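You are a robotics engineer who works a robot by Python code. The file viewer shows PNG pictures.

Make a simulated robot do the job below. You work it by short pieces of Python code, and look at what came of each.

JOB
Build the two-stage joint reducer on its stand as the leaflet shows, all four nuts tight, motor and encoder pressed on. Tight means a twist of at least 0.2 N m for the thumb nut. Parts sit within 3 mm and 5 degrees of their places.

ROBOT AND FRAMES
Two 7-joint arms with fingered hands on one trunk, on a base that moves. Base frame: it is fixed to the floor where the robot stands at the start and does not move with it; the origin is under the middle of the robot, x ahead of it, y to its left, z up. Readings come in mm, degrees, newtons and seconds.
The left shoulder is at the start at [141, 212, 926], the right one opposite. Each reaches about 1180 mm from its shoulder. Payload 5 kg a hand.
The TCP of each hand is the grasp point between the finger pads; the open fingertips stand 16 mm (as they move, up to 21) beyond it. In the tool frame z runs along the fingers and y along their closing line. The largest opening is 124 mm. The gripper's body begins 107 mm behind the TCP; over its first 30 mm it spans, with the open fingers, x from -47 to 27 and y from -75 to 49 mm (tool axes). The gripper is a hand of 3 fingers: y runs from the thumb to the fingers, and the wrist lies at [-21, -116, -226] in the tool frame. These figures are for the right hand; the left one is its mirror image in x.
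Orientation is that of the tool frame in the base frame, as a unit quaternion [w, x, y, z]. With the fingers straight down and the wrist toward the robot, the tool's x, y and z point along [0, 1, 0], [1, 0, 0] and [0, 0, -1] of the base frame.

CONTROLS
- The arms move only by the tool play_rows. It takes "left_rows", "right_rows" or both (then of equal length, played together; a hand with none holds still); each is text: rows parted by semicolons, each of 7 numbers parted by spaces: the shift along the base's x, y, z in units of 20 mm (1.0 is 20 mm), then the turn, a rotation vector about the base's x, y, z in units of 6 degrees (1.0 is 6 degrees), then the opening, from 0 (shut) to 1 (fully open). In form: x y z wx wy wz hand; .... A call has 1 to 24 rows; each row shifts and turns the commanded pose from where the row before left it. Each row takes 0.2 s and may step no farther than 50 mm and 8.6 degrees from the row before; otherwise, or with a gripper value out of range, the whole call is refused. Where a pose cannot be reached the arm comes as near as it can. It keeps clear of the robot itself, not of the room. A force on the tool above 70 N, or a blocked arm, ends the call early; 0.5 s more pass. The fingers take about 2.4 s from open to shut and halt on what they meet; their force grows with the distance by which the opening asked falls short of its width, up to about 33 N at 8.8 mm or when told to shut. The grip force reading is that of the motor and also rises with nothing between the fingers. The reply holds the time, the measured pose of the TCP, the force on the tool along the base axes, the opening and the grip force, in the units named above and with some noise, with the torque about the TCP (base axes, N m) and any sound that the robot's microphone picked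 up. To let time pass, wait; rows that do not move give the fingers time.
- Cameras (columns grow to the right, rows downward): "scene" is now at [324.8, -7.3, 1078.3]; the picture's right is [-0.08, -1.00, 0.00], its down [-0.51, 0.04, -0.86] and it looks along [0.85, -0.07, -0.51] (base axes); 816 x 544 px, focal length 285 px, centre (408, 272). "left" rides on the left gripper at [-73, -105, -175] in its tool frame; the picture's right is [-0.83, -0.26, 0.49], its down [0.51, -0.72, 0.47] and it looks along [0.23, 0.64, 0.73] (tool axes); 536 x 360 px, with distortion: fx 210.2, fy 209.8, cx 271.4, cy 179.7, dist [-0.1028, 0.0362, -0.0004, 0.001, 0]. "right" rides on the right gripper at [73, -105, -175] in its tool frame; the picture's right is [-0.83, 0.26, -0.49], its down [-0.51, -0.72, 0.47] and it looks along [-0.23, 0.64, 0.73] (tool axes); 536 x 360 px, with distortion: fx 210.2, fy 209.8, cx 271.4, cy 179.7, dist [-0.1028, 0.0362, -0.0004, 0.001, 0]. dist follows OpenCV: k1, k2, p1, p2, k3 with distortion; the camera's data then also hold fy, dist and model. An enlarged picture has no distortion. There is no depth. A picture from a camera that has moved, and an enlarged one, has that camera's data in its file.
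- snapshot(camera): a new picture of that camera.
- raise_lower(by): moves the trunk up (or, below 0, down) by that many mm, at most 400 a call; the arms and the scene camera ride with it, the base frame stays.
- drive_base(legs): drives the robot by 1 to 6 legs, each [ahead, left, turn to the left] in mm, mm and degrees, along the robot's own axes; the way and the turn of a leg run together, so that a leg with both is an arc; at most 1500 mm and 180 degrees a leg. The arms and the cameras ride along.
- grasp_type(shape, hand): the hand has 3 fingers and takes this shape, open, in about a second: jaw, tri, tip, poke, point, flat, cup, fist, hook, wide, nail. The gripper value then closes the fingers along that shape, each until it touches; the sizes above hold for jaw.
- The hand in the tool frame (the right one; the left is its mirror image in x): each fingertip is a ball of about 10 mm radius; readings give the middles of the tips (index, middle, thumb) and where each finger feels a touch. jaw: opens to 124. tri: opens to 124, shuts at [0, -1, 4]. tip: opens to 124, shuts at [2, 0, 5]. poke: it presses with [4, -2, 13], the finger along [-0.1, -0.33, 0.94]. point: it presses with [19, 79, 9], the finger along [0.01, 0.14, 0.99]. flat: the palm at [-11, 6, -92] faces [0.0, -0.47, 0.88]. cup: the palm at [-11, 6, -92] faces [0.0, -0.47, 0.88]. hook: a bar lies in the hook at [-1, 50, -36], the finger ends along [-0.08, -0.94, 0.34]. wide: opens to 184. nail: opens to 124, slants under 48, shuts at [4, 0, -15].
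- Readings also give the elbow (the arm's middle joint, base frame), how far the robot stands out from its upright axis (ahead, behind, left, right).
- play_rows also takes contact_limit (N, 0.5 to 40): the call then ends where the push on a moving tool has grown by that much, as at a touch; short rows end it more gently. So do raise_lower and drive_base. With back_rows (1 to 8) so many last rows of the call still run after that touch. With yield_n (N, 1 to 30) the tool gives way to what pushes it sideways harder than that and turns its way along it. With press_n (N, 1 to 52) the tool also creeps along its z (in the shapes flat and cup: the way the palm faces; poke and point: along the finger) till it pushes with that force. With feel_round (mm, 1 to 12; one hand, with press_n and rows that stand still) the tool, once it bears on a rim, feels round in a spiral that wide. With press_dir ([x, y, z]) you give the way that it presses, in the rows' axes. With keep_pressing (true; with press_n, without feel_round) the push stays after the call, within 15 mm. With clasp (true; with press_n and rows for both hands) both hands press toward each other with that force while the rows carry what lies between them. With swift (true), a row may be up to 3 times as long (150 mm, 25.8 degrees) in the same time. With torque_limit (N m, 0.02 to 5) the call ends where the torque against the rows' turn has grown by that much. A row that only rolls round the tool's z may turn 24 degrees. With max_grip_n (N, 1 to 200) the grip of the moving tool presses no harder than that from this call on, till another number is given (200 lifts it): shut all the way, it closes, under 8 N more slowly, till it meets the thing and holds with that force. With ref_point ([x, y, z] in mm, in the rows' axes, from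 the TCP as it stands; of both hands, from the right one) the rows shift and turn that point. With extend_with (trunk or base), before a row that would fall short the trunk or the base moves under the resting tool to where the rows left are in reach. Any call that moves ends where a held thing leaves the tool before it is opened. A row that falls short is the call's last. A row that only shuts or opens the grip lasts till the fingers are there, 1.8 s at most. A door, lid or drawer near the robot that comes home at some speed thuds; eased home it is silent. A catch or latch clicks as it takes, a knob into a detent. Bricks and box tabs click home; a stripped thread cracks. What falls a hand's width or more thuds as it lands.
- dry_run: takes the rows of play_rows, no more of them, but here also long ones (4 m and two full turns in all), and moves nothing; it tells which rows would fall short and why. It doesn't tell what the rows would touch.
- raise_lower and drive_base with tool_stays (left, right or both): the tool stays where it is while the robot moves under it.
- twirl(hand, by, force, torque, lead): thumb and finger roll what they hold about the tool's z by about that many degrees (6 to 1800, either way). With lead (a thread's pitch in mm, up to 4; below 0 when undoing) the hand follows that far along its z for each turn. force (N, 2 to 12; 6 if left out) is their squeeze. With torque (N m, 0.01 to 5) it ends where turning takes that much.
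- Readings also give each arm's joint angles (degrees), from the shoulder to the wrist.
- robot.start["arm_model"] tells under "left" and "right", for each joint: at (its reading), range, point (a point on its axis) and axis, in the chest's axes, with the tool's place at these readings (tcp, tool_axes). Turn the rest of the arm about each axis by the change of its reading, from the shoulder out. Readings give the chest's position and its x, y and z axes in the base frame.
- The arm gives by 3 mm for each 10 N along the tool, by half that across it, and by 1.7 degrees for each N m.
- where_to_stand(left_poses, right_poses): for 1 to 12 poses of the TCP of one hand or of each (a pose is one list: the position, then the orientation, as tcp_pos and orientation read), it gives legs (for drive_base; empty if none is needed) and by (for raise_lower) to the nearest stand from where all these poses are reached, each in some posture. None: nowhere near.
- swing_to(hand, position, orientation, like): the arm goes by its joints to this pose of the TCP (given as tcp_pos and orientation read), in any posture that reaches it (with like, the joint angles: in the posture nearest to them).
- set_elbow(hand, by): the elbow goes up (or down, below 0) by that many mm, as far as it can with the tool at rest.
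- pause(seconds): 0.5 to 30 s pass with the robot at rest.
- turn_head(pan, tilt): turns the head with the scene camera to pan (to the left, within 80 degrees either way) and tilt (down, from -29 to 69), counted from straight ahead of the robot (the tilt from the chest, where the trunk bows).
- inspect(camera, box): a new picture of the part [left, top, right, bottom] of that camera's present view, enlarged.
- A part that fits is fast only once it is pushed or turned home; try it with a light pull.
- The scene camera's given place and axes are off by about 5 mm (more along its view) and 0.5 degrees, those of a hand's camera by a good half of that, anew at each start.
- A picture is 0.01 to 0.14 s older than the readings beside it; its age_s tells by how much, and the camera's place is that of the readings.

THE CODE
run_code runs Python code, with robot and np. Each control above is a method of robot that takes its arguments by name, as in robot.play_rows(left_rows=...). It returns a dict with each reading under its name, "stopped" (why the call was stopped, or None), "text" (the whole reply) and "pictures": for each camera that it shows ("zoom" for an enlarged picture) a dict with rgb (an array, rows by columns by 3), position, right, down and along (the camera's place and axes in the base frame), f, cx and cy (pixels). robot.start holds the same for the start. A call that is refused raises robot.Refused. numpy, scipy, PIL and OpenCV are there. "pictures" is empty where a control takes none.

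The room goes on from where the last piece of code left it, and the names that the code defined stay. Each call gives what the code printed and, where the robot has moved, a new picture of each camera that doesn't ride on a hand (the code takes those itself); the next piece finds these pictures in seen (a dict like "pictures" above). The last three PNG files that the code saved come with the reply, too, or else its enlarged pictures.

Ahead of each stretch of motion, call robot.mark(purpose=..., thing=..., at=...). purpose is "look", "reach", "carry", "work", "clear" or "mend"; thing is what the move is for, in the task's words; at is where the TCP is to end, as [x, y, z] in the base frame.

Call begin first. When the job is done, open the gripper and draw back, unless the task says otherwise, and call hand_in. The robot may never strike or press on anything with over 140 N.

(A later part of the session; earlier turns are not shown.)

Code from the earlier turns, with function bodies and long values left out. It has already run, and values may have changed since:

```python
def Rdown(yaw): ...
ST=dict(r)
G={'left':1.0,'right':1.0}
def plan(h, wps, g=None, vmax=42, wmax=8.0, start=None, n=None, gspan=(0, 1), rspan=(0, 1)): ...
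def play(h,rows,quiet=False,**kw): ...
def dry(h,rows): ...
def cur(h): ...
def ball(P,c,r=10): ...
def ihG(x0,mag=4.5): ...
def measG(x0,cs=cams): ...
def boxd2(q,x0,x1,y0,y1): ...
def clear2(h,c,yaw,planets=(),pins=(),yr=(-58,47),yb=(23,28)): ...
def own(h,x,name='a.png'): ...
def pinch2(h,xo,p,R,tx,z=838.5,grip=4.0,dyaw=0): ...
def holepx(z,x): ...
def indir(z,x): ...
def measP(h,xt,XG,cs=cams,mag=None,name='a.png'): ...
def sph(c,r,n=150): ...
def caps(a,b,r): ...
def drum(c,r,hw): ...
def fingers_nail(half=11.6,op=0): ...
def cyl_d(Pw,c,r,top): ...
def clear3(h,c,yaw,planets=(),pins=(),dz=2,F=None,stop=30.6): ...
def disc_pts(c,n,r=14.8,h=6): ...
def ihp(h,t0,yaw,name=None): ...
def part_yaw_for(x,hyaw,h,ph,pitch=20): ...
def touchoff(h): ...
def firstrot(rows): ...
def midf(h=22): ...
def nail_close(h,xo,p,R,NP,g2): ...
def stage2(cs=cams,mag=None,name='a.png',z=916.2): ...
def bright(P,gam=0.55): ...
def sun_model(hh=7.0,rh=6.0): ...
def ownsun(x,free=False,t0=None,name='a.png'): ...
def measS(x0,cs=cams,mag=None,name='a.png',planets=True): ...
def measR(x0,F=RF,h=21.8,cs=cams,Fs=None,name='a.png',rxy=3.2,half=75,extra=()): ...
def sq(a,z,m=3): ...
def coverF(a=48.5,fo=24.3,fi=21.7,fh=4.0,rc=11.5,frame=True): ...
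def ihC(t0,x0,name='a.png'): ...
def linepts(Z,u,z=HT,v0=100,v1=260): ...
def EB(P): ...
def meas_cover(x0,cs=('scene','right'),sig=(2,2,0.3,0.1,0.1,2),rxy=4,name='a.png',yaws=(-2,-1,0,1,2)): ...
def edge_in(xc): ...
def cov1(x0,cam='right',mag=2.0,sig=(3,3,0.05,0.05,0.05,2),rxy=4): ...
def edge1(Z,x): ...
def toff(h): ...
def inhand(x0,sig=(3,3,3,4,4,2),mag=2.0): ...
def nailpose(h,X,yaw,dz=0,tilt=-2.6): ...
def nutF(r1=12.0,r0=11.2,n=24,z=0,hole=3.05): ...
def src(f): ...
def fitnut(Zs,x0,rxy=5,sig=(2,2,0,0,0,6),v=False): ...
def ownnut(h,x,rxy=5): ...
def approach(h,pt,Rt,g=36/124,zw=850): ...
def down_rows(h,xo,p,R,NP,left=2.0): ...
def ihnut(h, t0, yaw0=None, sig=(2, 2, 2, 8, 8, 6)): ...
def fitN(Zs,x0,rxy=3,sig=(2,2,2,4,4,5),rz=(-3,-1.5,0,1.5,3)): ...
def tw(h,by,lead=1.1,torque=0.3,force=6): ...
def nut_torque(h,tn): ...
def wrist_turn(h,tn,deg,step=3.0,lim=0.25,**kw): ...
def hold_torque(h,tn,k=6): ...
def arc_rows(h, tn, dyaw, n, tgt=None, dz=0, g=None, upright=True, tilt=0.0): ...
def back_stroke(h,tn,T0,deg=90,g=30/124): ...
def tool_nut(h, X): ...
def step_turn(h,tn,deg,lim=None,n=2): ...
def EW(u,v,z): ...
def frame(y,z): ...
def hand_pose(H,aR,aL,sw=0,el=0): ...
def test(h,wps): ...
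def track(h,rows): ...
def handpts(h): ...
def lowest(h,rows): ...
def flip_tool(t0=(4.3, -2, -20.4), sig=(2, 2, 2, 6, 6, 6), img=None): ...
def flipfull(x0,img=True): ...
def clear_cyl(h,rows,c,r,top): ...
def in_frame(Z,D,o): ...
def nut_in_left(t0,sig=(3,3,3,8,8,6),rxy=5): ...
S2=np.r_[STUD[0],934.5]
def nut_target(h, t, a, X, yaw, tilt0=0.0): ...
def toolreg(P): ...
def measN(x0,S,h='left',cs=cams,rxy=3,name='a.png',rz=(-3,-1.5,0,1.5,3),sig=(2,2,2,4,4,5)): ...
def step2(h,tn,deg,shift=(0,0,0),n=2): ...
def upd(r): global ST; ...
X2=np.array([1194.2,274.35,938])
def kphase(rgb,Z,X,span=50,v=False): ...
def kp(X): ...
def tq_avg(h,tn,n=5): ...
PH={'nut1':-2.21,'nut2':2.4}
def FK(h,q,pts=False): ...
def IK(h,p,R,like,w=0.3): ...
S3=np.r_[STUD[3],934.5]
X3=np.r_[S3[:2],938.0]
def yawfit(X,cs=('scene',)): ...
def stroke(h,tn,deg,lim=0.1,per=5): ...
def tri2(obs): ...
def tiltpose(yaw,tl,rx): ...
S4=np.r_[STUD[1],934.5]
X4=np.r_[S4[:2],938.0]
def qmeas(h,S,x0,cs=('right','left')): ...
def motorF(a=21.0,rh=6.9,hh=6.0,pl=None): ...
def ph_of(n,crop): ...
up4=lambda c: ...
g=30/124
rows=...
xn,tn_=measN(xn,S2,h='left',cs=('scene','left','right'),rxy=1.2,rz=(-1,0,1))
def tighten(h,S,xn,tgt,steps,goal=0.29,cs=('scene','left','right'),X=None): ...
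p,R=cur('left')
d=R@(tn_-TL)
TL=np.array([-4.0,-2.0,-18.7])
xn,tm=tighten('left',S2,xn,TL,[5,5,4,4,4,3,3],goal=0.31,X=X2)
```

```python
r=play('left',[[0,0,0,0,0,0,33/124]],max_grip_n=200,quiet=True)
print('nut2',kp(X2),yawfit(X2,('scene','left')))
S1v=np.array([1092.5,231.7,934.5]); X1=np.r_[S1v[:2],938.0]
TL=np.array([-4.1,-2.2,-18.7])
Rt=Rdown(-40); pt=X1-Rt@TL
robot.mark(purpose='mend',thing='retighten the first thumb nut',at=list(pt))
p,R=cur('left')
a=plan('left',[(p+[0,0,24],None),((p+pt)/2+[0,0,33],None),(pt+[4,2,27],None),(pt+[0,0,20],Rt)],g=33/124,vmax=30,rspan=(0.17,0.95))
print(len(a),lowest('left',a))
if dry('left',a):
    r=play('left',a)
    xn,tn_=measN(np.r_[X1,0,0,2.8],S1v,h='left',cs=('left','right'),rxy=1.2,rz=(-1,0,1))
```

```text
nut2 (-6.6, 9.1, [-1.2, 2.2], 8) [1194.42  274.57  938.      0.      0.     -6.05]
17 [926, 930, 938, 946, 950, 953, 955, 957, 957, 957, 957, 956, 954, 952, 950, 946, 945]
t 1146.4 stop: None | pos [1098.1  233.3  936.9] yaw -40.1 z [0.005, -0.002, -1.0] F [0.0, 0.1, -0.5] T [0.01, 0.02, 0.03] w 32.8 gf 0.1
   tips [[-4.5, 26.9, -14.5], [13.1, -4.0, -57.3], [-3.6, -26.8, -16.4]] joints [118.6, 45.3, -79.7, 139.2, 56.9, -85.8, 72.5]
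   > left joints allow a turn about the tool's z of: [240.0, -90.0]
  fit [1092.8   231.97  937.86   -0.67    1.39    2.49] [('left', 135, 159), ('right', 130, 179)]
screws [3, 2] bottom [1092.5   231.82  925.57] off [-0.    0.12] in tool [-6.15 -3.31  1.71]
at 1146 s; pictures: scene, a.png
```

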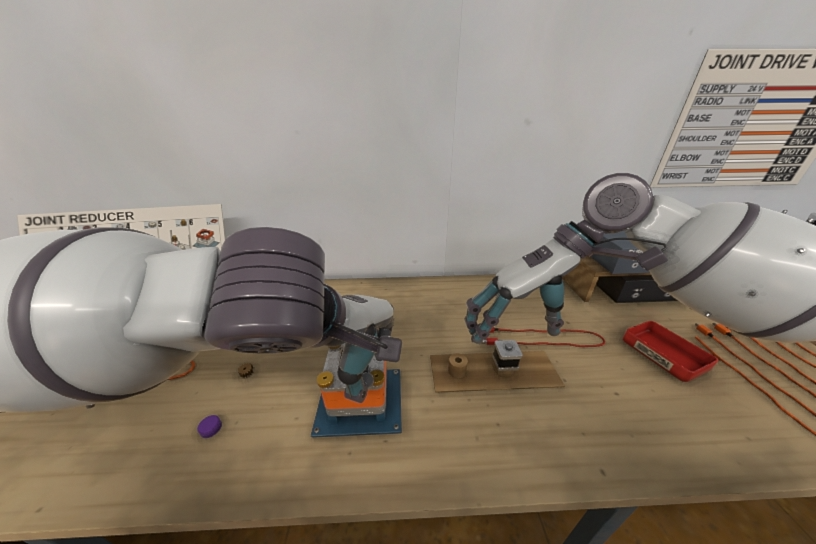

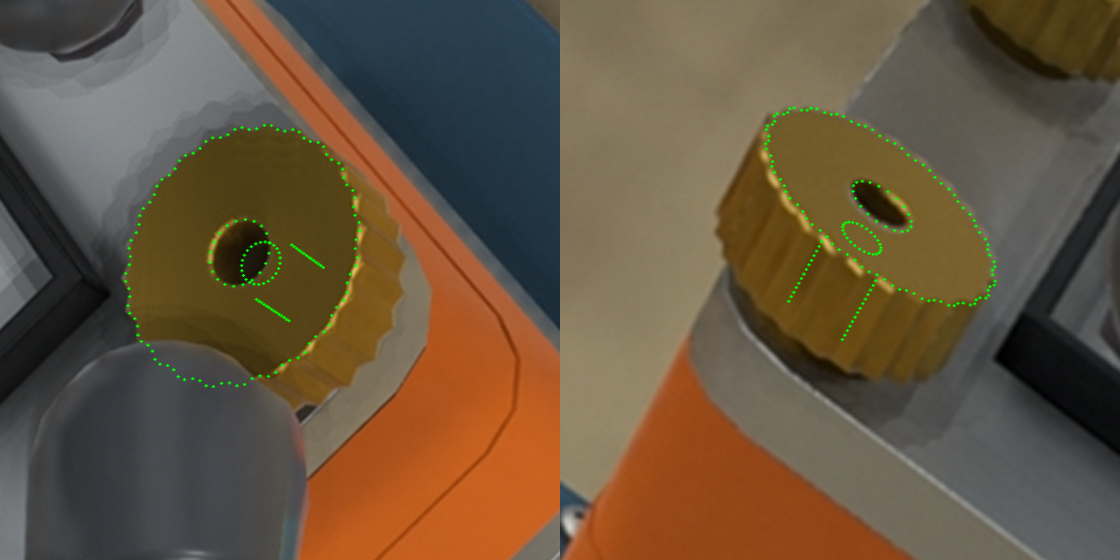

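```python
p,R=cur('left'); d=R@(tn_-TL-[0,0,0.0]); d[2]+=0.7
g=30/124
rows=[[d[0]*.7/20,d[1]*.7/20,d[2]*.25/20,0,0,-1/6,g],[d[0]*.3/20,d[1]*.3/20,d[2]*.4/20,0,0,-1/6,g],[0,0,d[2]*.25/20,0,0,0,g],[0,0,d[2]*.1/20,0,0,0,g]]
r=play('left',rows,quiet=True)
cs=('left','right')
xn,tm=qmeas('left',S1v,xn,cs); print(tm,ST['left_ft_force'])
if np.abs(tm-TL).max()>0.6:
    p,R=cur('left'); d=R@(tm-TL)
    r=play('left',[[*(d/20),0,0,0,G['left']]],quiet=True)
    xn,tm=qmeas('left',S1v,xn,cs); print(tm)
if abs(tm[0]-TL[0])<1.0:
    r=play('left',[[0,0,0,0,0,0,0]]*3,max_grip_n=30,quiet=True)
    xn,tm=tighten('left',S1v,xn,TL,[6,5,5,5,5,4,4,4,4,3],goal=0.31,cs=cs)
```

```text
[ -3.1   -2.02 -17.58] [0.6, 0.1, 0.6]
[ -4.55  -3.11 -18.29]
29.6 [0.77, 0.56, 0.86] 14.7 [[-4.3, 15.0, -14.7], [13.2, -4.8, -65.3], [-2.1, -19.8, -17.6]] [ -4.94  -3.19 -19.44] -0.6
yaw -47.7 Ftool [ 1.92 -0.21 -0.14] T [-0.05, 0.0, 0.11] Tz nut 0.115 w 14.1 [-4.3, 15.0, -14.7] [-3.3, -19.3, -16.3] [[-6.6, 9.5, -15.1], None, [-4.1, -13.8, -16.6]] None
    shift -0.42 nut in tool [ -4.94  -3.01 -18.73] phase -0.8 
yaw -52.6 Ftool [ 4.32  1.26 -0.5 ] T [-0.05, 0.04, 0.16] Tz nut 0.165 w 14.0 [-4.3, 15.0, -14.7] [-3.3, -19.3, -16.3] [[-5.7, 11.0, -14.3], None, [-5.1, -14.1, -16.8]] None
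    shift -0.42 nut in tool [ -5.34  -2.89 -18.85] phase -2.2 
yaw -57.7 Ftool [ 7.14  0.44 -0.31] T [-0.07, 0.05, 0.16] Tz nut 0.175 w 14.1 [-4.3, 15.0, -14.7] [-3.3, -19.3, -16.3] [[-5.7, 11.5, -15.3], None, [-4.7, -13.9, -17.6]] None
    shift -0.6 nut in tool [ -5.38  -2.73 -18.77] phase -5.0
at 1152 s; pictures: scene, a.png
```

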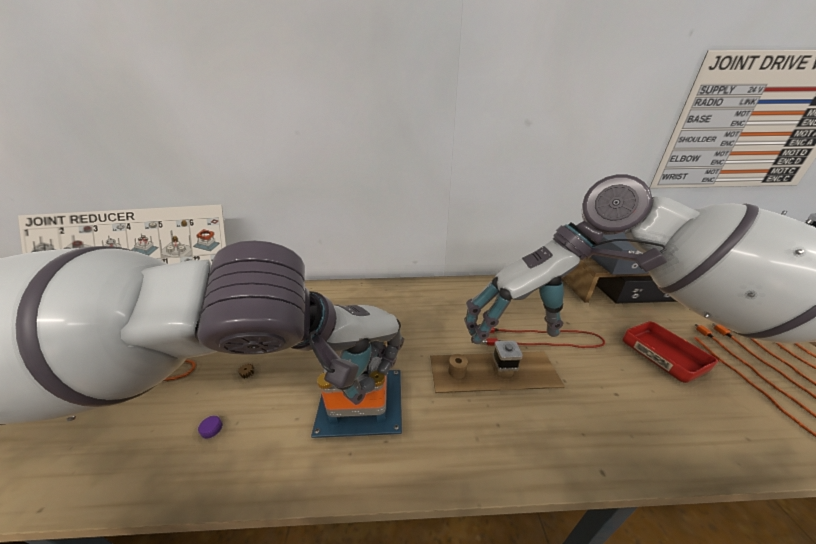

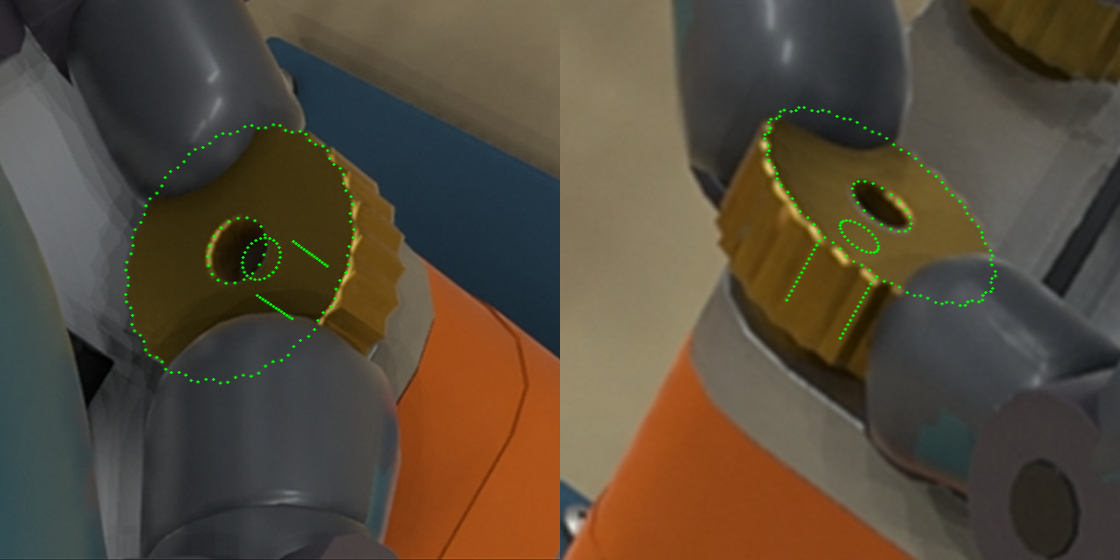

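```python
r=play('left',[[0,0,0,0,0,0,29/124]],max_grip_n=200,quiet=True)
TL=np.array([-3.9,-2.3,-18.7])
a=arc_rows('left',np.array([-3.6,-2.9,-18.8]),19,3,tgt=TL,g=29/124,upright=False)
r=play('left',a,quiet=True)
xn,tm=qmeas('left',S1v,xn,cs); print(tm,xn[5])
for k in range(2):
    if abs(tm[0]-TL[0])>0.55 or abs(tm[1]-TL[1])>0.9 or abs(tm[2]-TL[2])>0.9:
        p,R=cur('left'); d=R@(tm-TL)*0.85
        r=play('left',[[*(d/20),0,0,-1/6,G['left']]],quiet=True)
        xn,tm=qmeas('left',S1v,xn,cs); print(tm)
if abs(tm[0]-TL[0])<0.8:
    r=play('left',[[0,0,0,0,0,0,0]]*3,max_grip_n=31,quiet=True)
    xn,tm=tighten('left',S1v,xn,TL,[6,5,5,5,5,4,4,4,4,3],goal=0.31,cs=cs)
```

```text
[ -3.64  -1.83 -17.9 ] -3.6661139833221994
26.1 [0.5, 0.1, 0.2] 17.8 [[-6.6, 17.8, -15.3], [12.5, -3.7, -68.2], [-2.5, -19.9, -16.7]] [ -3.74  -2.23 -17.72] -3.1
yaw -44.8 Ftool [ 1.41  0.17 -0.32] T [0.0, 0.03, 0.09] Tz nut 0.093 w 18.0 [-4.8, 18.4, -15.1] [-3.6, -19.8, -16.3] [[-4.9, 10.6, -15.4], None, [-3.9, -12.7, -17.6]] None
    shift 0.08 nut in tool [ -4.1   -2.18 -17.99] phase -4.2 
yaw -49.8 Ftool [ 0.69  1.07 -0.19] T [-0.03, 0.0, 0.15] Tz nut 0.147 w 18.1 [-4.8, 18.4, -15.1] [-6.0, -20.1, -17.2] [[-4.9, 11.5, -15.3], None, [-5.0, -12.5, -17.7]] None
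    shift -0.1 nut in tool [ -4.38  -2.06 -18.05] phase -4.7 
yaw -55.1 Ftool [ 2.01 -1.15 -0.91] T [-0.06, -0.03, 0.16] Tz nut 0.169 w 18.0 [-4.8, 18.4, -15.1] [-6.0, -20.1, -17.2] [[-4.9, 12.8, -15.0], None, [-4.1, -13.5, -16.7]] None
    shift -0.24 nut in tool [ -3.65  -1.83 -17.83] phase -8.4 
yaw -59.9 Ftool [ 2.93 -1.84 -1.07] T [-0.11, 0.0, 0.2] Tz nut 0.214 w 18.0 [-4.8, 18.4, -15.1] [-6.0, -20.1, -17.2] [[-5.6, 11.4, -15.1], None, [-4.4, -13.2, -17.4]] None
    shift 0.13 nut in tool [ -3.38  -1.96 -17.87] phase -11.0 
yaw -64.9 Ftool [ 1.07  0.53 -0.59] T [-0.02, 0.0, 0.3] Tz nut 0.301 w 18.0 [-4.8, 18.4, -15.1] [-6.0, -20.1, -17.2] [[-6.2, 12.1, -14.9], None, [-3.8, -12.8, -16.9]] None
    shift 0.26 nut in tool [ -3.55  -1.97 -18.02] phase -14.6 
yaw -68.7 Ftool [ 0.04  1.15 -0.6 ] T [0.03, -0.01, 0.24] Tz nut 0.236 w 18.0 [-4.8, 18.4, -15.1] [-6.0, -20.1, -17.2] [[-5.7, 11.8, -15.0], None, [-4.4, -12.3, -17.1]] None
    shift 0.17 nut in tool [ -3.64  -1.83 -17.93] phase -17.5 
yaw -72.7 Ftool [ 0.02  1.04 -0.22] T [-0.01, -0.04, 0.3] Tz nut 0.296 w 17.6 [-4.8, 18.4, -15.1] [-4.3, -20.5, -17.8] [[-5.4, 11.6, -15.5], None, [-4.1, -13.3, -15.7]] None
    shift 0.13 nut in tool [ -3.47  -1.8  -17.65] phase -21.2 
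yaw -76.7 Ftool [-1.12  0.69 -0.59] T [0.03, -0.03, 0.4] Tz nut 0.395 w 17.6 [-5.6, 17.8, -15.2] [-3.7, -20.3, -17.1] [[-6.4, 12.4, -14.6], None, [-2.9, -12.4, -15.6]] None
    shift 0.21 nut in tool [ -3.76  -1.87 -17.71] phase -25.3
at 1166 s; pictures: scene, a.png
```

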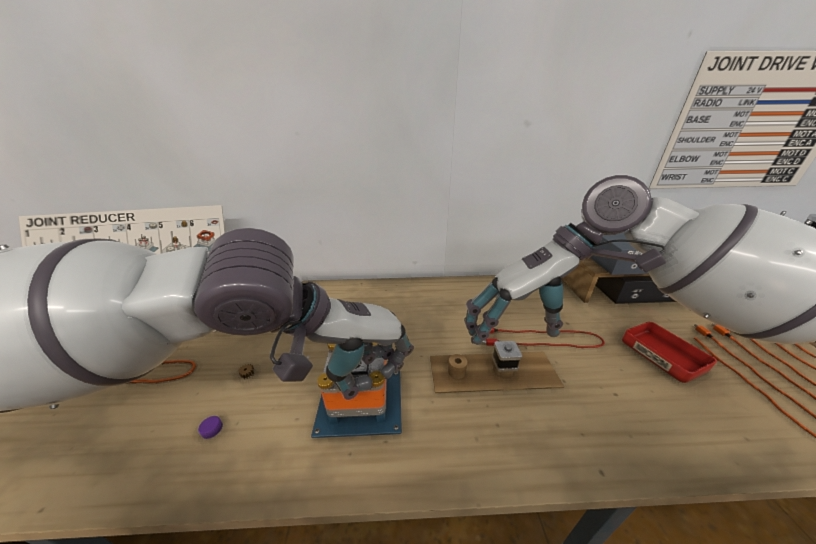

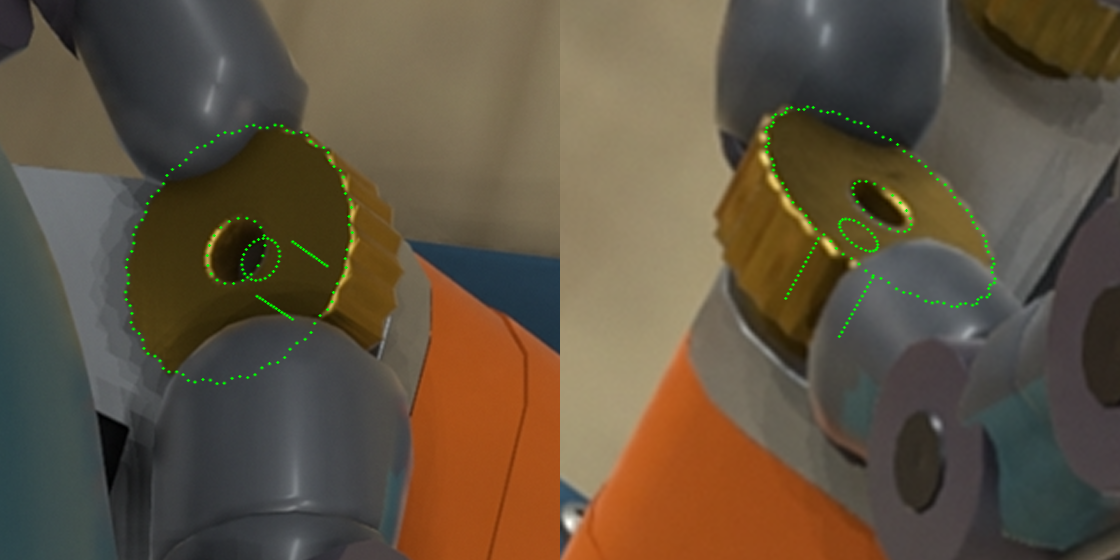

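```python
robot.mark(purpose='clear',thing='left hand away from the first nut, to wait above the encoder',at=[1200,480,945])
r=play('left',[[0,0,0,0,0,0,33/124]],max_grip_n=200,quiet=True)
xn,tm=qmeas('left',S1v,xn,cs); print('nut1 after',xn)
p,R=cur('left')
a=plan('left',[(p+[0,0,26],None),(p+[15,45,42],None),(np.array([1160,390,962]),None),(np.array([1200,480,950]),Rdown(-110))],rspan=(0.15,1))
print(len(a),lowest('left',a))
if dry('left',a): r=play('left',a)
for n_,X in (('nut1',X1),('nut2',X2),('nut3',X3),('nut4',X4)):
    y=yawfit(X,('scene','left')); k=kp(X)[0]; print(n_,y,k); PH[n_]=(round(y[5],1),k)
TR=np.array([3.7,-2.3,-18.6]); Rt=Rdown(62); pt=X3-Rt@TR
robot.mark(purpose='mend',thing='retighten the third thumb nut',at=list(pt))
r=upd(robot.grasp_type(shape='nail',hand='right')); G['right']=1.0
p,R=cur('right')
a=plan('right',[(p+[10,40,22],None),(pt+[-20,-60,48],None),(pt+[-2,-6,33],None),(pt+[0,0,21],Rt)],g=33/124,vmax=30,gspan=(0,0.35))
print(len(a),lowest('right',a))
if dry('right',a):
    r=play('right',a)
    xn,tn_=measN(np.r_[X3,0,0,-1.5],S3,h='right',cs=('scene','right','left'),rxy=1.2,rz=(-1,0,1))
```

```text
nut1 after [1092.79  231.82  938.29    0.31    0.75  -25.56]
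10 [932, 951, 964, 966, 967, 967, 966, 961, 957, 956]
t 1169.6 stop: None | pos [1198.6  479.9  952.4] yaw -109.9 z [0.001, -0.004, -1.0] F [0.0, 0.4, 0.6] T [-0.01, -0.02, -0.04] w 34.1 gf 0.0
   tips [[-4.4, 27.3, -14.9], [13.4, -4.3, -57.0], [-2.8, -28.0, -16.1]] joints [113.3, 76.0, -72.5, 117.1, 119.6, -73.3, -51.7]
   > left joints allow a turn about the tool's z of: [140.0, -190.0]
nut1 [1092.51  231.82  938.      0.      0.      4.29] 4.58
nut2 [1193.65  274.28  938.      0.      0.     -4.99] -5.28
nut3 [1164.36  202.4   938.      0.      0.     -1.08] -0.66
nut4 [1121.79  303.69  938.      0.      0.     -2.33] -3.36
13 [940, 947, 957, 962, 966, 969, 971, 973, 973, 967, 959, 950, 946]
t 1173.8 stop: None | pos [1168.9  201.   940.2] yaw 62.1 z [0.0, 0.002, -1.0] F [0.1, -0.1, -0.7] T [0.02, 0.0, 0.01] w 32.7 gf 0.0
   tips [[4.7, 27.1, -14.6], [-13.2, -4.3, -57.5], [3.3, -27.4, -15.8]] joints [102.2, 36.7, -59.5, 113.4, 87.6, -75.7, -11.3]
   > right joints allow a turn about the tool's z of: [170.0, -170.0]
  fit [1164.86  202.3   937.6     0.01   -0.24   -1.21] [('scene', 138, 181), ('right', 95, 120), ('left', 44, 77)]
screws [3, 3, 2] bottom [1164.91  202.3   925.3 ] off [0.13 0.11] in tool [ 3.99 -3.24  4.56]
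at 1174 s; pictures: scene, a.png
```

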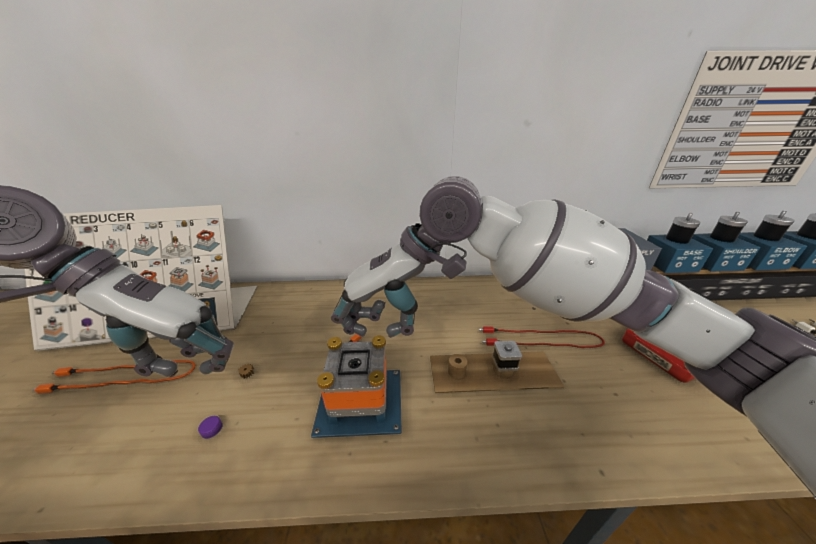

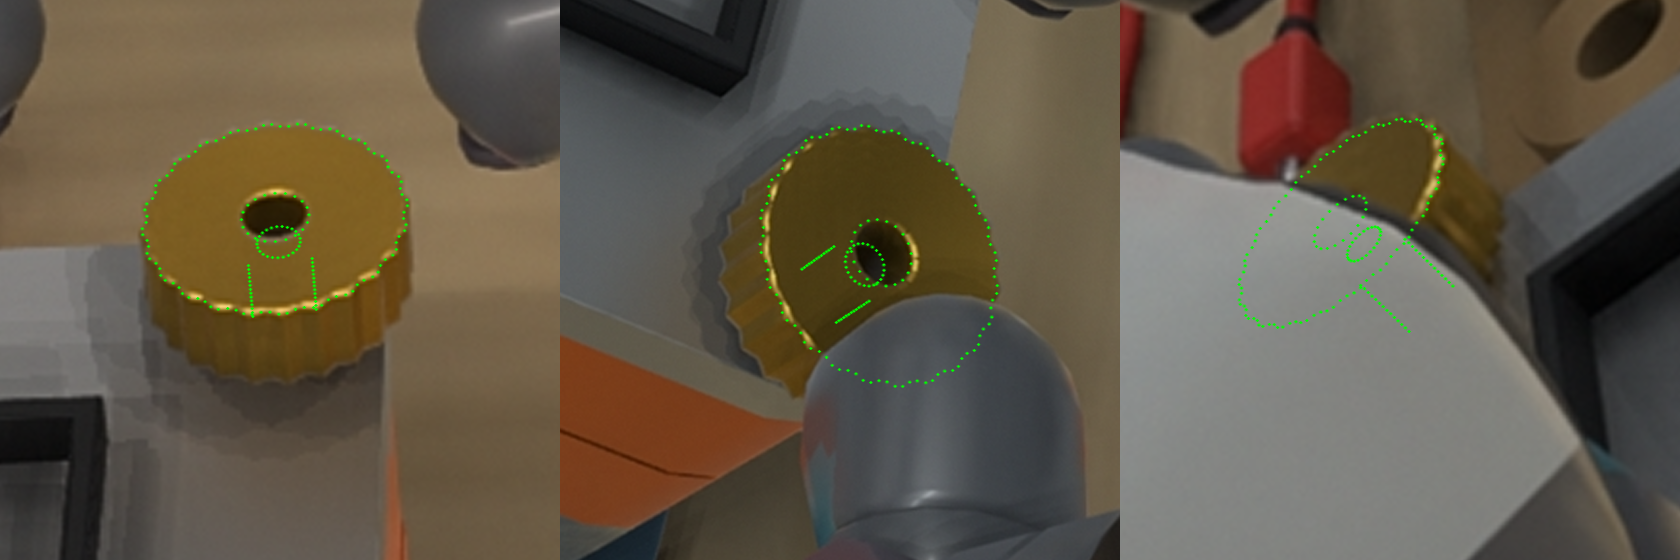

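```python
def settle(h,S,xn,tn_,TG,cs):
    p,R=cur(h); d=R@(tn_-TG); d[2]+=0.5; g=30/124
    rows=[[d[0]*.7/20,d[1]*.7/20,d[2]*.25/20,0,0,-1/6,g],[d[0]*.3/20,d[1]*.3/20,d[2]*.4/20,0,0,-1/6,g],[0,0,d[2]*.25/20,0,0,0,g],[0,0,d[2]*.1/20,0,0,0,g]]
    play(h,rows,quiet=True)
    xn,tm=qmeas(h,S,xn,cs); print(tm,ST[h+'_ft_force'])
    for k in range(2):
        if abs(tm[0]-TG[0])>0.55 or abs(tm[1]-TG[1])>0.9 or abs(tm[2]-TG[2])>0.9:
            p,R=cur(h); d=R@(tm-TG)*0.8
            play(h,[[*(d/20),0,0,-0.5/6,G[h]]],quiet=True)
            xn,tm=qmeas(h,S,xn,cs); print(tm)
    return xn,tm
cs=('scene','right')
TR=np.array([3.7,-2.3,-18.5])
xn,tm=settle('right',S3,xn,tn_,TR,cs)
if abs(tm[0]-TR[0])<0.8:
    r=play('right',[[0,0,0,0,0,0,0]]*3,max_grip_n=31,quiet=True)
    xn,tm=tighten('right',S3,xn,TR,[6,4,4,4,4,4,4,4,3,3],goal=0.30,cs=cs,X=X3)
```

```text
[  2.95  -1.96 -18.51] [-0.6, 0.0, 0.4]
[  3.03  -1.91 -18.56]
[  3.53  -2.57 -18.82]
31.3 [-0.07, -0.63, 0.29] 15.9 [[11.2, 14.6, -15.9], [-12.9, -4.9, -67.5], [1.9, -20.9, -17.0]] [  4.32  -2.75 -18.06] -0.6
yaw 53.3 Ftool [ 4.38 -1.41  0.25] T [-0.09, -0.1, 0.23] Tz nut 0.235 w 15.8 [4.9, 14.4, -15.4] [5.3, -20.6, -18.1] [[3.0, 8.1, -13.8], None, [4.0, -14.5, -14.9]] None
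    shift 0.31 nut in tool [  0.2   -3.03 -17.55] phase -1.0 1.18
at 1179 s; pictures: scene, a.png
```

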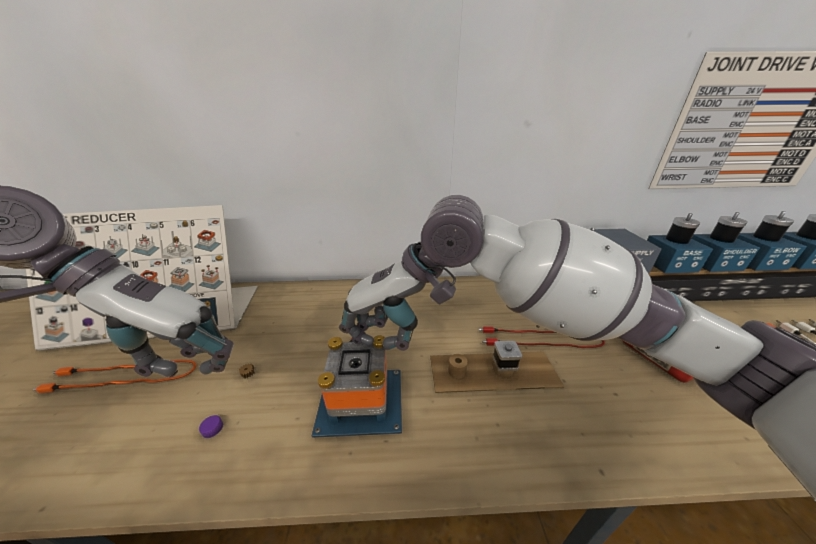

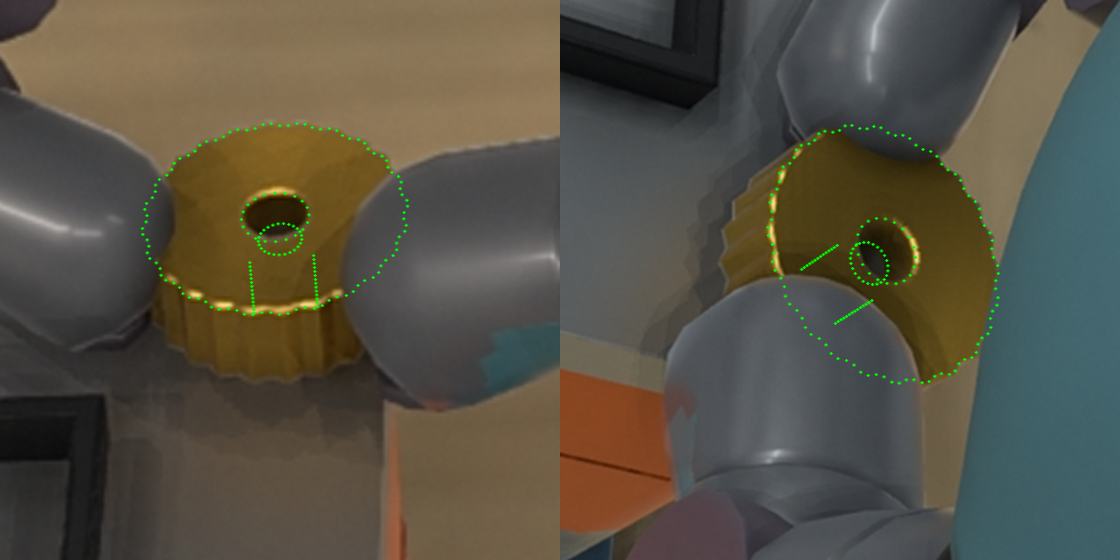

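```python
r=play('right',[[0,0,0,0,0,0,29/124]],max_grip_n=200,quiet=True)
a=arc_rows('right',np.array([3.3,-2.6,-18.7]),3,2,tgt=TR,g=29/124,upright=False)
r=play('right',a,quiet=True)
xn,tm=qmeas('right',S3,xn,cs); print(tm,xn[5],kp(X3),ST['right_fingertips'])
for k in range(2):
    if abs(tm[0]-TR[0])>0.55 or abs(tm[1]-TR[1])>0.9 or abs(tm[2]-TR[2])>0.9:
        p,R=cur('right'); d=R@(tm-TR)*0.7
        r=play('right',[[*(d/40),0,0,-1/6,G['right']]]*2,quiet=True)
        xn,tm=qmeas('right',S3,xn,cs); print(tm)
```

```text
[  4.62  -1.93 -17.45] -1.1216329237965257 (-0.31, 4.5, [-1.4, 1.7], 7) [[3.2, 23.8, -15.2], [-12.8, -4.0, -56.9], [3.1, -24.7, -17.1]]
[  4.05  -3.21 -18.09]
[  4.13  -2.5  -19.59]
at 1183 s; pictures: scene, a.png
```

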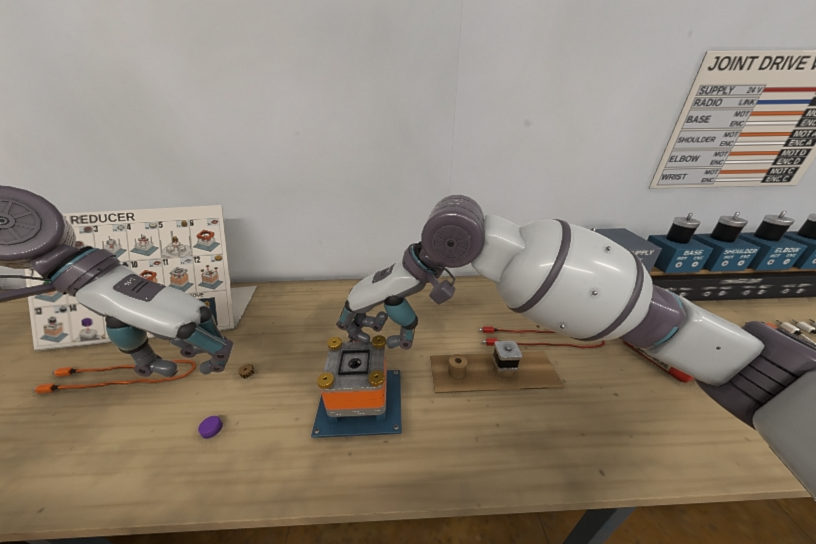

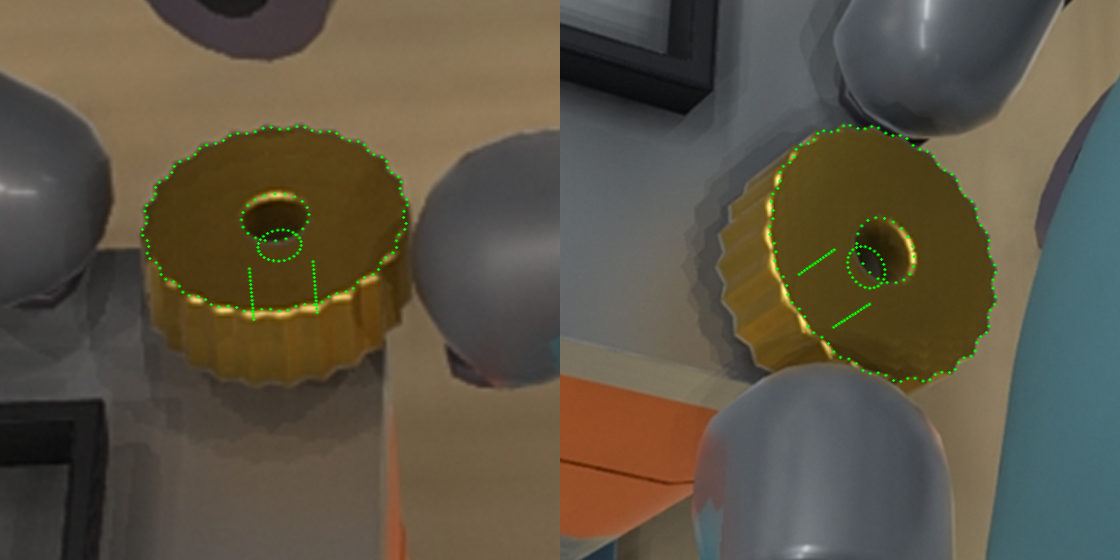

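```python
r=play('right',[[0,0,0.02,0,0,0,0],[0,0,0,0,0,0,0]],max_grip_n=20,quiet=True); print(ST['right_fingertips'],ST['right_grip_width'])
r=play('right',[[0,0,0,0,0,0,0]]*2,max_grip_n=31,quiet=True); print(ST['right_fingertips'],ST['right_grip_width'])
if abs(ST['right_fingertips'][0][0]-5.5)<2.5:
    xn,tm=tighten('right',S3,xn,TR,[5,4,3,3,3,3,3,3,3,3],goal=0.30,cs=cs,X=X3)
```

```text
[[4.6, 18.2, -14.6], [-12.9, -3.3, -66.1], [2.5, -21.7, -17.7]] 18.8
[[5.0, 16.1, -15.2], [-12.6, -2.8, -70.7], [2.6, -21.8, -16.6]] 17.1
30.7 [-1.85, -1.33, -0.48] 17.1 [[5.0, 16.1, -15.2], [-12.6, -2.8, -70.7], [2.6, -21.8, -16.6]] [  2.72  -2.38 -18.95] -0.5
yaw 47.3 Ftool [ 3.55 -1.46 -0.21] T [-0.01, -0.04, 0.04] Tz nut 0.043 w 16.6 [6.2, 17.2, -15.1] [0.7, -20.7, -17.0] [[5.4, 10.6, -15.4], None, [1.1, -14.0, -16.3]] None
    shift -0.49 nut in tool [  2.81  -2.25 -18.39] phase -0.8 -0.22
yaw 42.9 Ftool [ 0.22 -1.83 -0.04] T [0.06, -0.05, 0.01] Tz nut 0.004 w 16.2 [7.2, 15.6, -13.9] [2.4, -21.1, -17.7] [[7.3, 10.6, -14.6], None, [2.8, -13.9, -16.0]] None
    shift -0.45 nut in tool [  3.89  -2.28 -18.2 ] phase -1.0 -0.89
yaw 40.0 Ftool [ 0.29 -1.67 -0.25] T [0.01, -0.02, 0.1] Tz nut 0.095 w 16.3 [7.2, 15.6, -13.9] [1.2, -21.0, -17.9] [[7.0, 9.5, -14.8], None, [1.9, -13.9, -16.9]] None
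    shift 0.1 nut in tool [  3.76  -2.52 -18.46] phase -1.0 -0.86
yaw 37.2 Ftool [-0.02 -1.02 -0.19] T [0.01, 0.01, 0.15] Tz nut 0.146 w 16.3 [7.2, 15.6, -13.9] [1.6, -20.7, -17.4] [[7.1, 10.3, -15.3], None, [3.3, -13.4, -15.6]] None
    shift 0.03 nut in tool [  4.13  -2.15 -17.82] phase -1.5 -1.44
yaw 34.3 Ftool [ 0.21 -1.18  0.22] T [-0.04, 0.01, 0.21] Tz nut 0.206 w 16.3 [8.4, 15.9, -15.0] [1.6, -20.7, -17.4] [[6.1, 10.0, -15.5], None, [3.0, -14.0, -15.9]] None
    shift 0.21 nut in tool [  3.97  -2.17 -17.67] phase -1.9 -1.71
yaw 31.6 Ftool [-0.67 -4.46 -1.2 ] T [0.06, -0.04, 0.34] Tz nut 0.322 w 16.3 [8.4, 15.9, -15.0] [2.7, -21.3, -17.5] [[6.1, 9.9, -15.6], None, [3.5, -14.4, -15.8]] None
    shift 0.14 nut in tool [  4.7   -2.35 -17.66] phase -2.6 -1.24
yaw 28.7 Ftool [-1.35 -3.37 -1.99] T [0.06, 0.02, 0.36] Tz nut 0.344 w 16.7 [4.9, 15.9, -14.8] [4.0, -20.7, -16.9] [[4.2, 10.3, -14.5], None, [5.1, -14.0, -16.1]] None
    shift 0.5 nut in tool [  4.8   -2.91 -18.84] phase -8.0 -6.24
at 1192 s; pictures: scene, a.png
```

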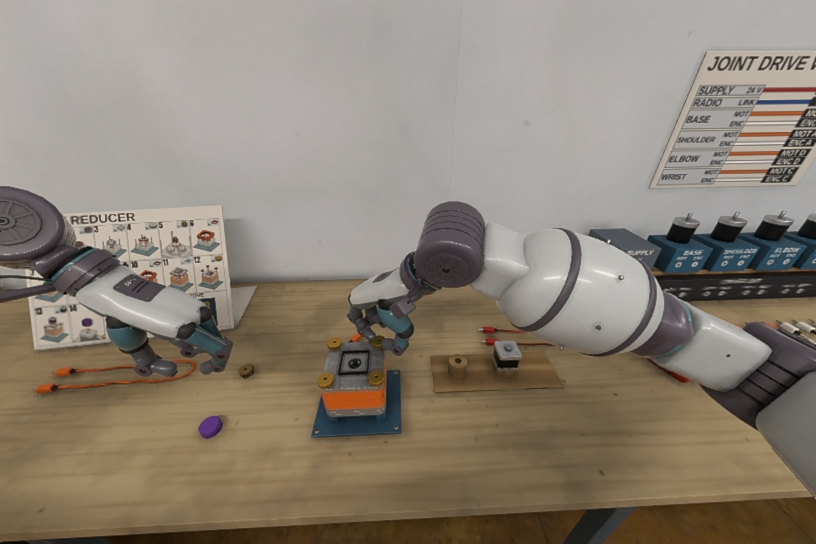

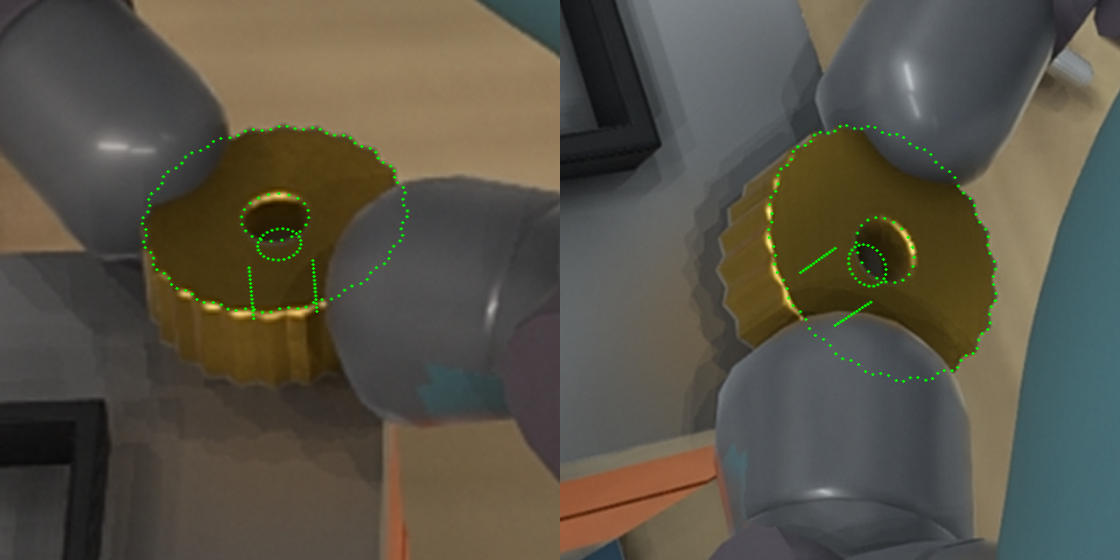

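```python
r=play('right',[[0,0,0,0,0,0,33/124]],max_grip_n=200,quiet=True)
xn,tm=qmeas('right',S3,xn,cs); print('nut3 after',xn,kp(X3))
Rt=Rdown(42); pt=X4-Rt@TR
robot.mark(purpose='mend',thing='check and retighten the fourth thumb nut',at=list(pt))
p,R=cur('right')
a=plan('right',[(p+[0,0,24],None),((p+pt)/2+[0,0,33],None),(pt+[2,-4,27],None),(pt+[0,0,20],Rt)],g=33/124,vmax=30,rspan=(0.17,0.95))
print(len(a),lowest('right',a))
if dry('right',a):
    r=play('right',a)
    xn,tn_=measN(np.r_[X4,0,0,-2.5],S4,h='right',cs=('right','left'),rxy=1.2,rz=(-1,0,1))
```

```text
nut3 after [1164.53  202.46  938.45    0.24    1.3    -7.  ] (-7.3, 4.2, [-1.3, 1.5], 7)
8 [930, 946, 953, 956, 957, 955, 951, 945]
t 1195.5 stop: None | pos [1123.4  301.   940.9] yaw 41.6 z [-0.002, -0.005, -1.0] F [-0.2, 0.0, 0.0] T [-0.02, -0.01, 0.02] w 33.0 gf 0.0
   tips [[4.4, 26.4, -14.8], [-13.3, -3.6, -57.6], [3.1, -26.9, -16.1]] joints [103.1, 29.5, -63.7, 126.3, 66.4, -80.7, 27.6]
   > right joints allow a turn about the tool's z of: [130.0, -200.0]
  fit [1122.17  303.95  937.9    -0.43   -0.49   -2.61] [('right', 115, 139), ('left', 122, 164)]
screws [3, 2] bottom [1122.28  303.86  925.61] off [ 0.23 -0.02] in tool [ 2.91 -2.77  4.9 ]
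at 1195 s; pictures: scene, a.png
```

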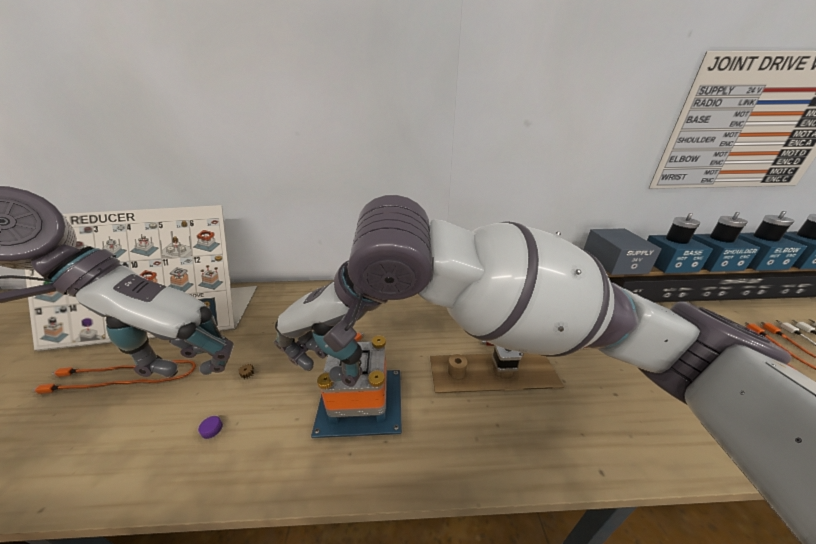

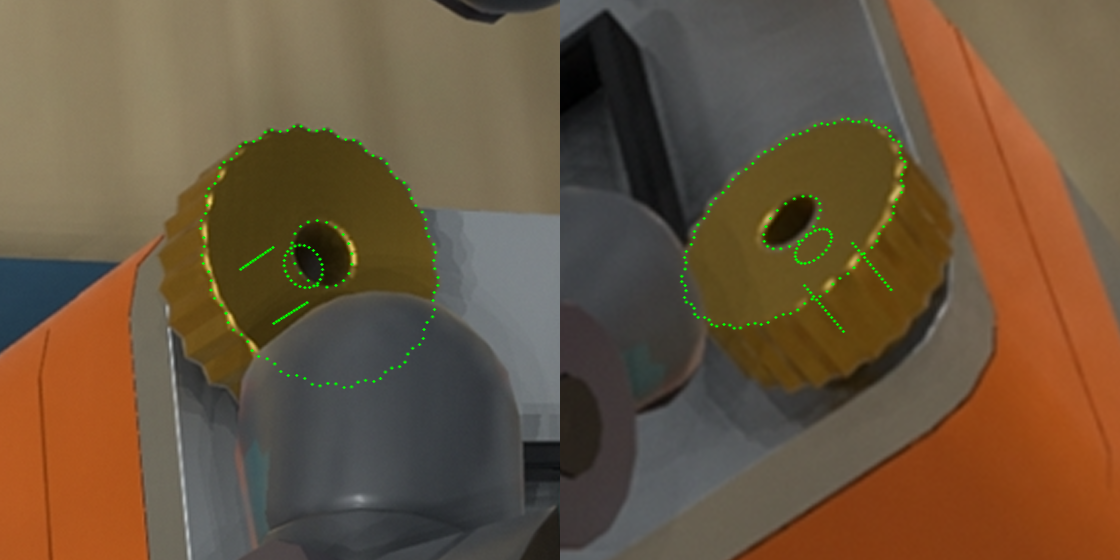

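```python
cs=('right','left')
xn,tm=settle('right',S4,xn,tn_,TR,cs)
if abs(tm[0]-TR[0])<0.8:
    r=play('right',[[0,0,0,0,0,0,0]]*2,max_grip_n=20,quiet=True); print(ST['right_fingertips'],ST['right_grip_width'])
    r=play('right',[[0,0,0,0,0,0,0]]*2,max_grip_n=31,quiet=True); print(ST['right_fingertips'],ST['right_grip_width'])
    if abs(ST['right_fingertips'][0][0]-5.5)<2.5:
        xn,tm=tighten('right',S4,xn,TR,[6,4,3,3,3,3,3,3,3,3],goal=0.28,cs=cs)
```

```text
[  4.25  -1.94 -18.83] [-0.3, 0.4, 0.8]
[[5.0, 17.9, -15.2], [-13.4, -5.1, -67.3], [3.4, -20.8, -16.9]] 18.5
[[5.2, 16.7, -15.0], [-12.9, -2.9, -70.8], [3.0, -20.0, -17.7]] 17.2
30.3 [0.09, 0.53, 0.02] 17.2 [[5.2, 16.7, -15.0], [-12.9, -2.9, -70.8], [3.0, -20.0, -17.7]] [  4.06  -1.73 -19.15] -2.4
yaw 34.0 Ftool [ 1.04 -0.51 -0.21] T [0.01, 0.0, 0.08] Tz nut 0.08 w 16.9 [5.9, 16.6, -14.7] [1.1, -19.9, -17.7] [[5.3, 10.9, -15.8], None, [3.0, -13.3, -16.1]] None
    shift 0.18 nut in tool [  3.65  -1.78 -18.59] phase -2.6 
yaw 29.8 Ftool [ 1.75  1.58 -1.99] T [0.0, 0.03, 0.17] Tz nut 0.18 w 16.9 [5.9, 16.6, -14.7] [0.0, -19.8, -16.5] [[4.1, 11.0, -14.4], None, [2.8, -14.2, -17.5]] None
    shift -0.02 nut in tool [  3.62  -1.98 -19.49] phase -3.7 
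yaw 27.1 Ftool [ 2.07  1.91 -2.92] T [-0.01, 0.02, 0.21] Tz nut 0.222 w 16.9 [5.0, 17.5, -15.4] [0.0, -19.8, -16.5] [[4.5, 10.8, -15.0], None, [2.3, -13.3, -16.1]] None
    shift -0.04 nut in tool [  3.29  -1.9  -19.34] phase -5.2 
yaw 24.2 Ftool [ 2.12  3.12 -3.06] T [0.01, 0.05, 0.23] Tz nut 0.246 w 17.1 [5.5, 16.5, -14.9] [0.5, -20.2, -16.6] [[4.4, 11.0, -15.0], None, [2.3, -11.8, -16.1]] None
    shift -0.2 nut in tool [  3.44  -1.7  -19.14] phase -6.8 
yaw 21.3 Ftool [ 1.76  2.81 -3.14] T [0.01, 0.07, 0.25] Tz nut 0.264 w 17.1 [5.5, 16.5, -14.9] [0.5, -20.2, -16.6] [[3.6, 10.9, -15.7], None, [3.2, -12.8, -17.2]] None
    shift -0.13 nut in tool [  4.06  -1.99 -19.36] phase -11.3 
yaw 18.4 Ftool [ 1.72  1.88 -0.99] T [-0.02, 0.04, 0.29] Tz nut 0.301 w 17.1 [5.5, 16.5, -14.9] [0.5, -20.2, -16.6] [[3.4, 11.3, -14.8], None, [2.9, -13.3, -15.4]] None
    shift 0.18 nut in tool [  4.11  -1.97 -19.11] phase -13.5
at 1204 s; pictures: scene, a.png
```

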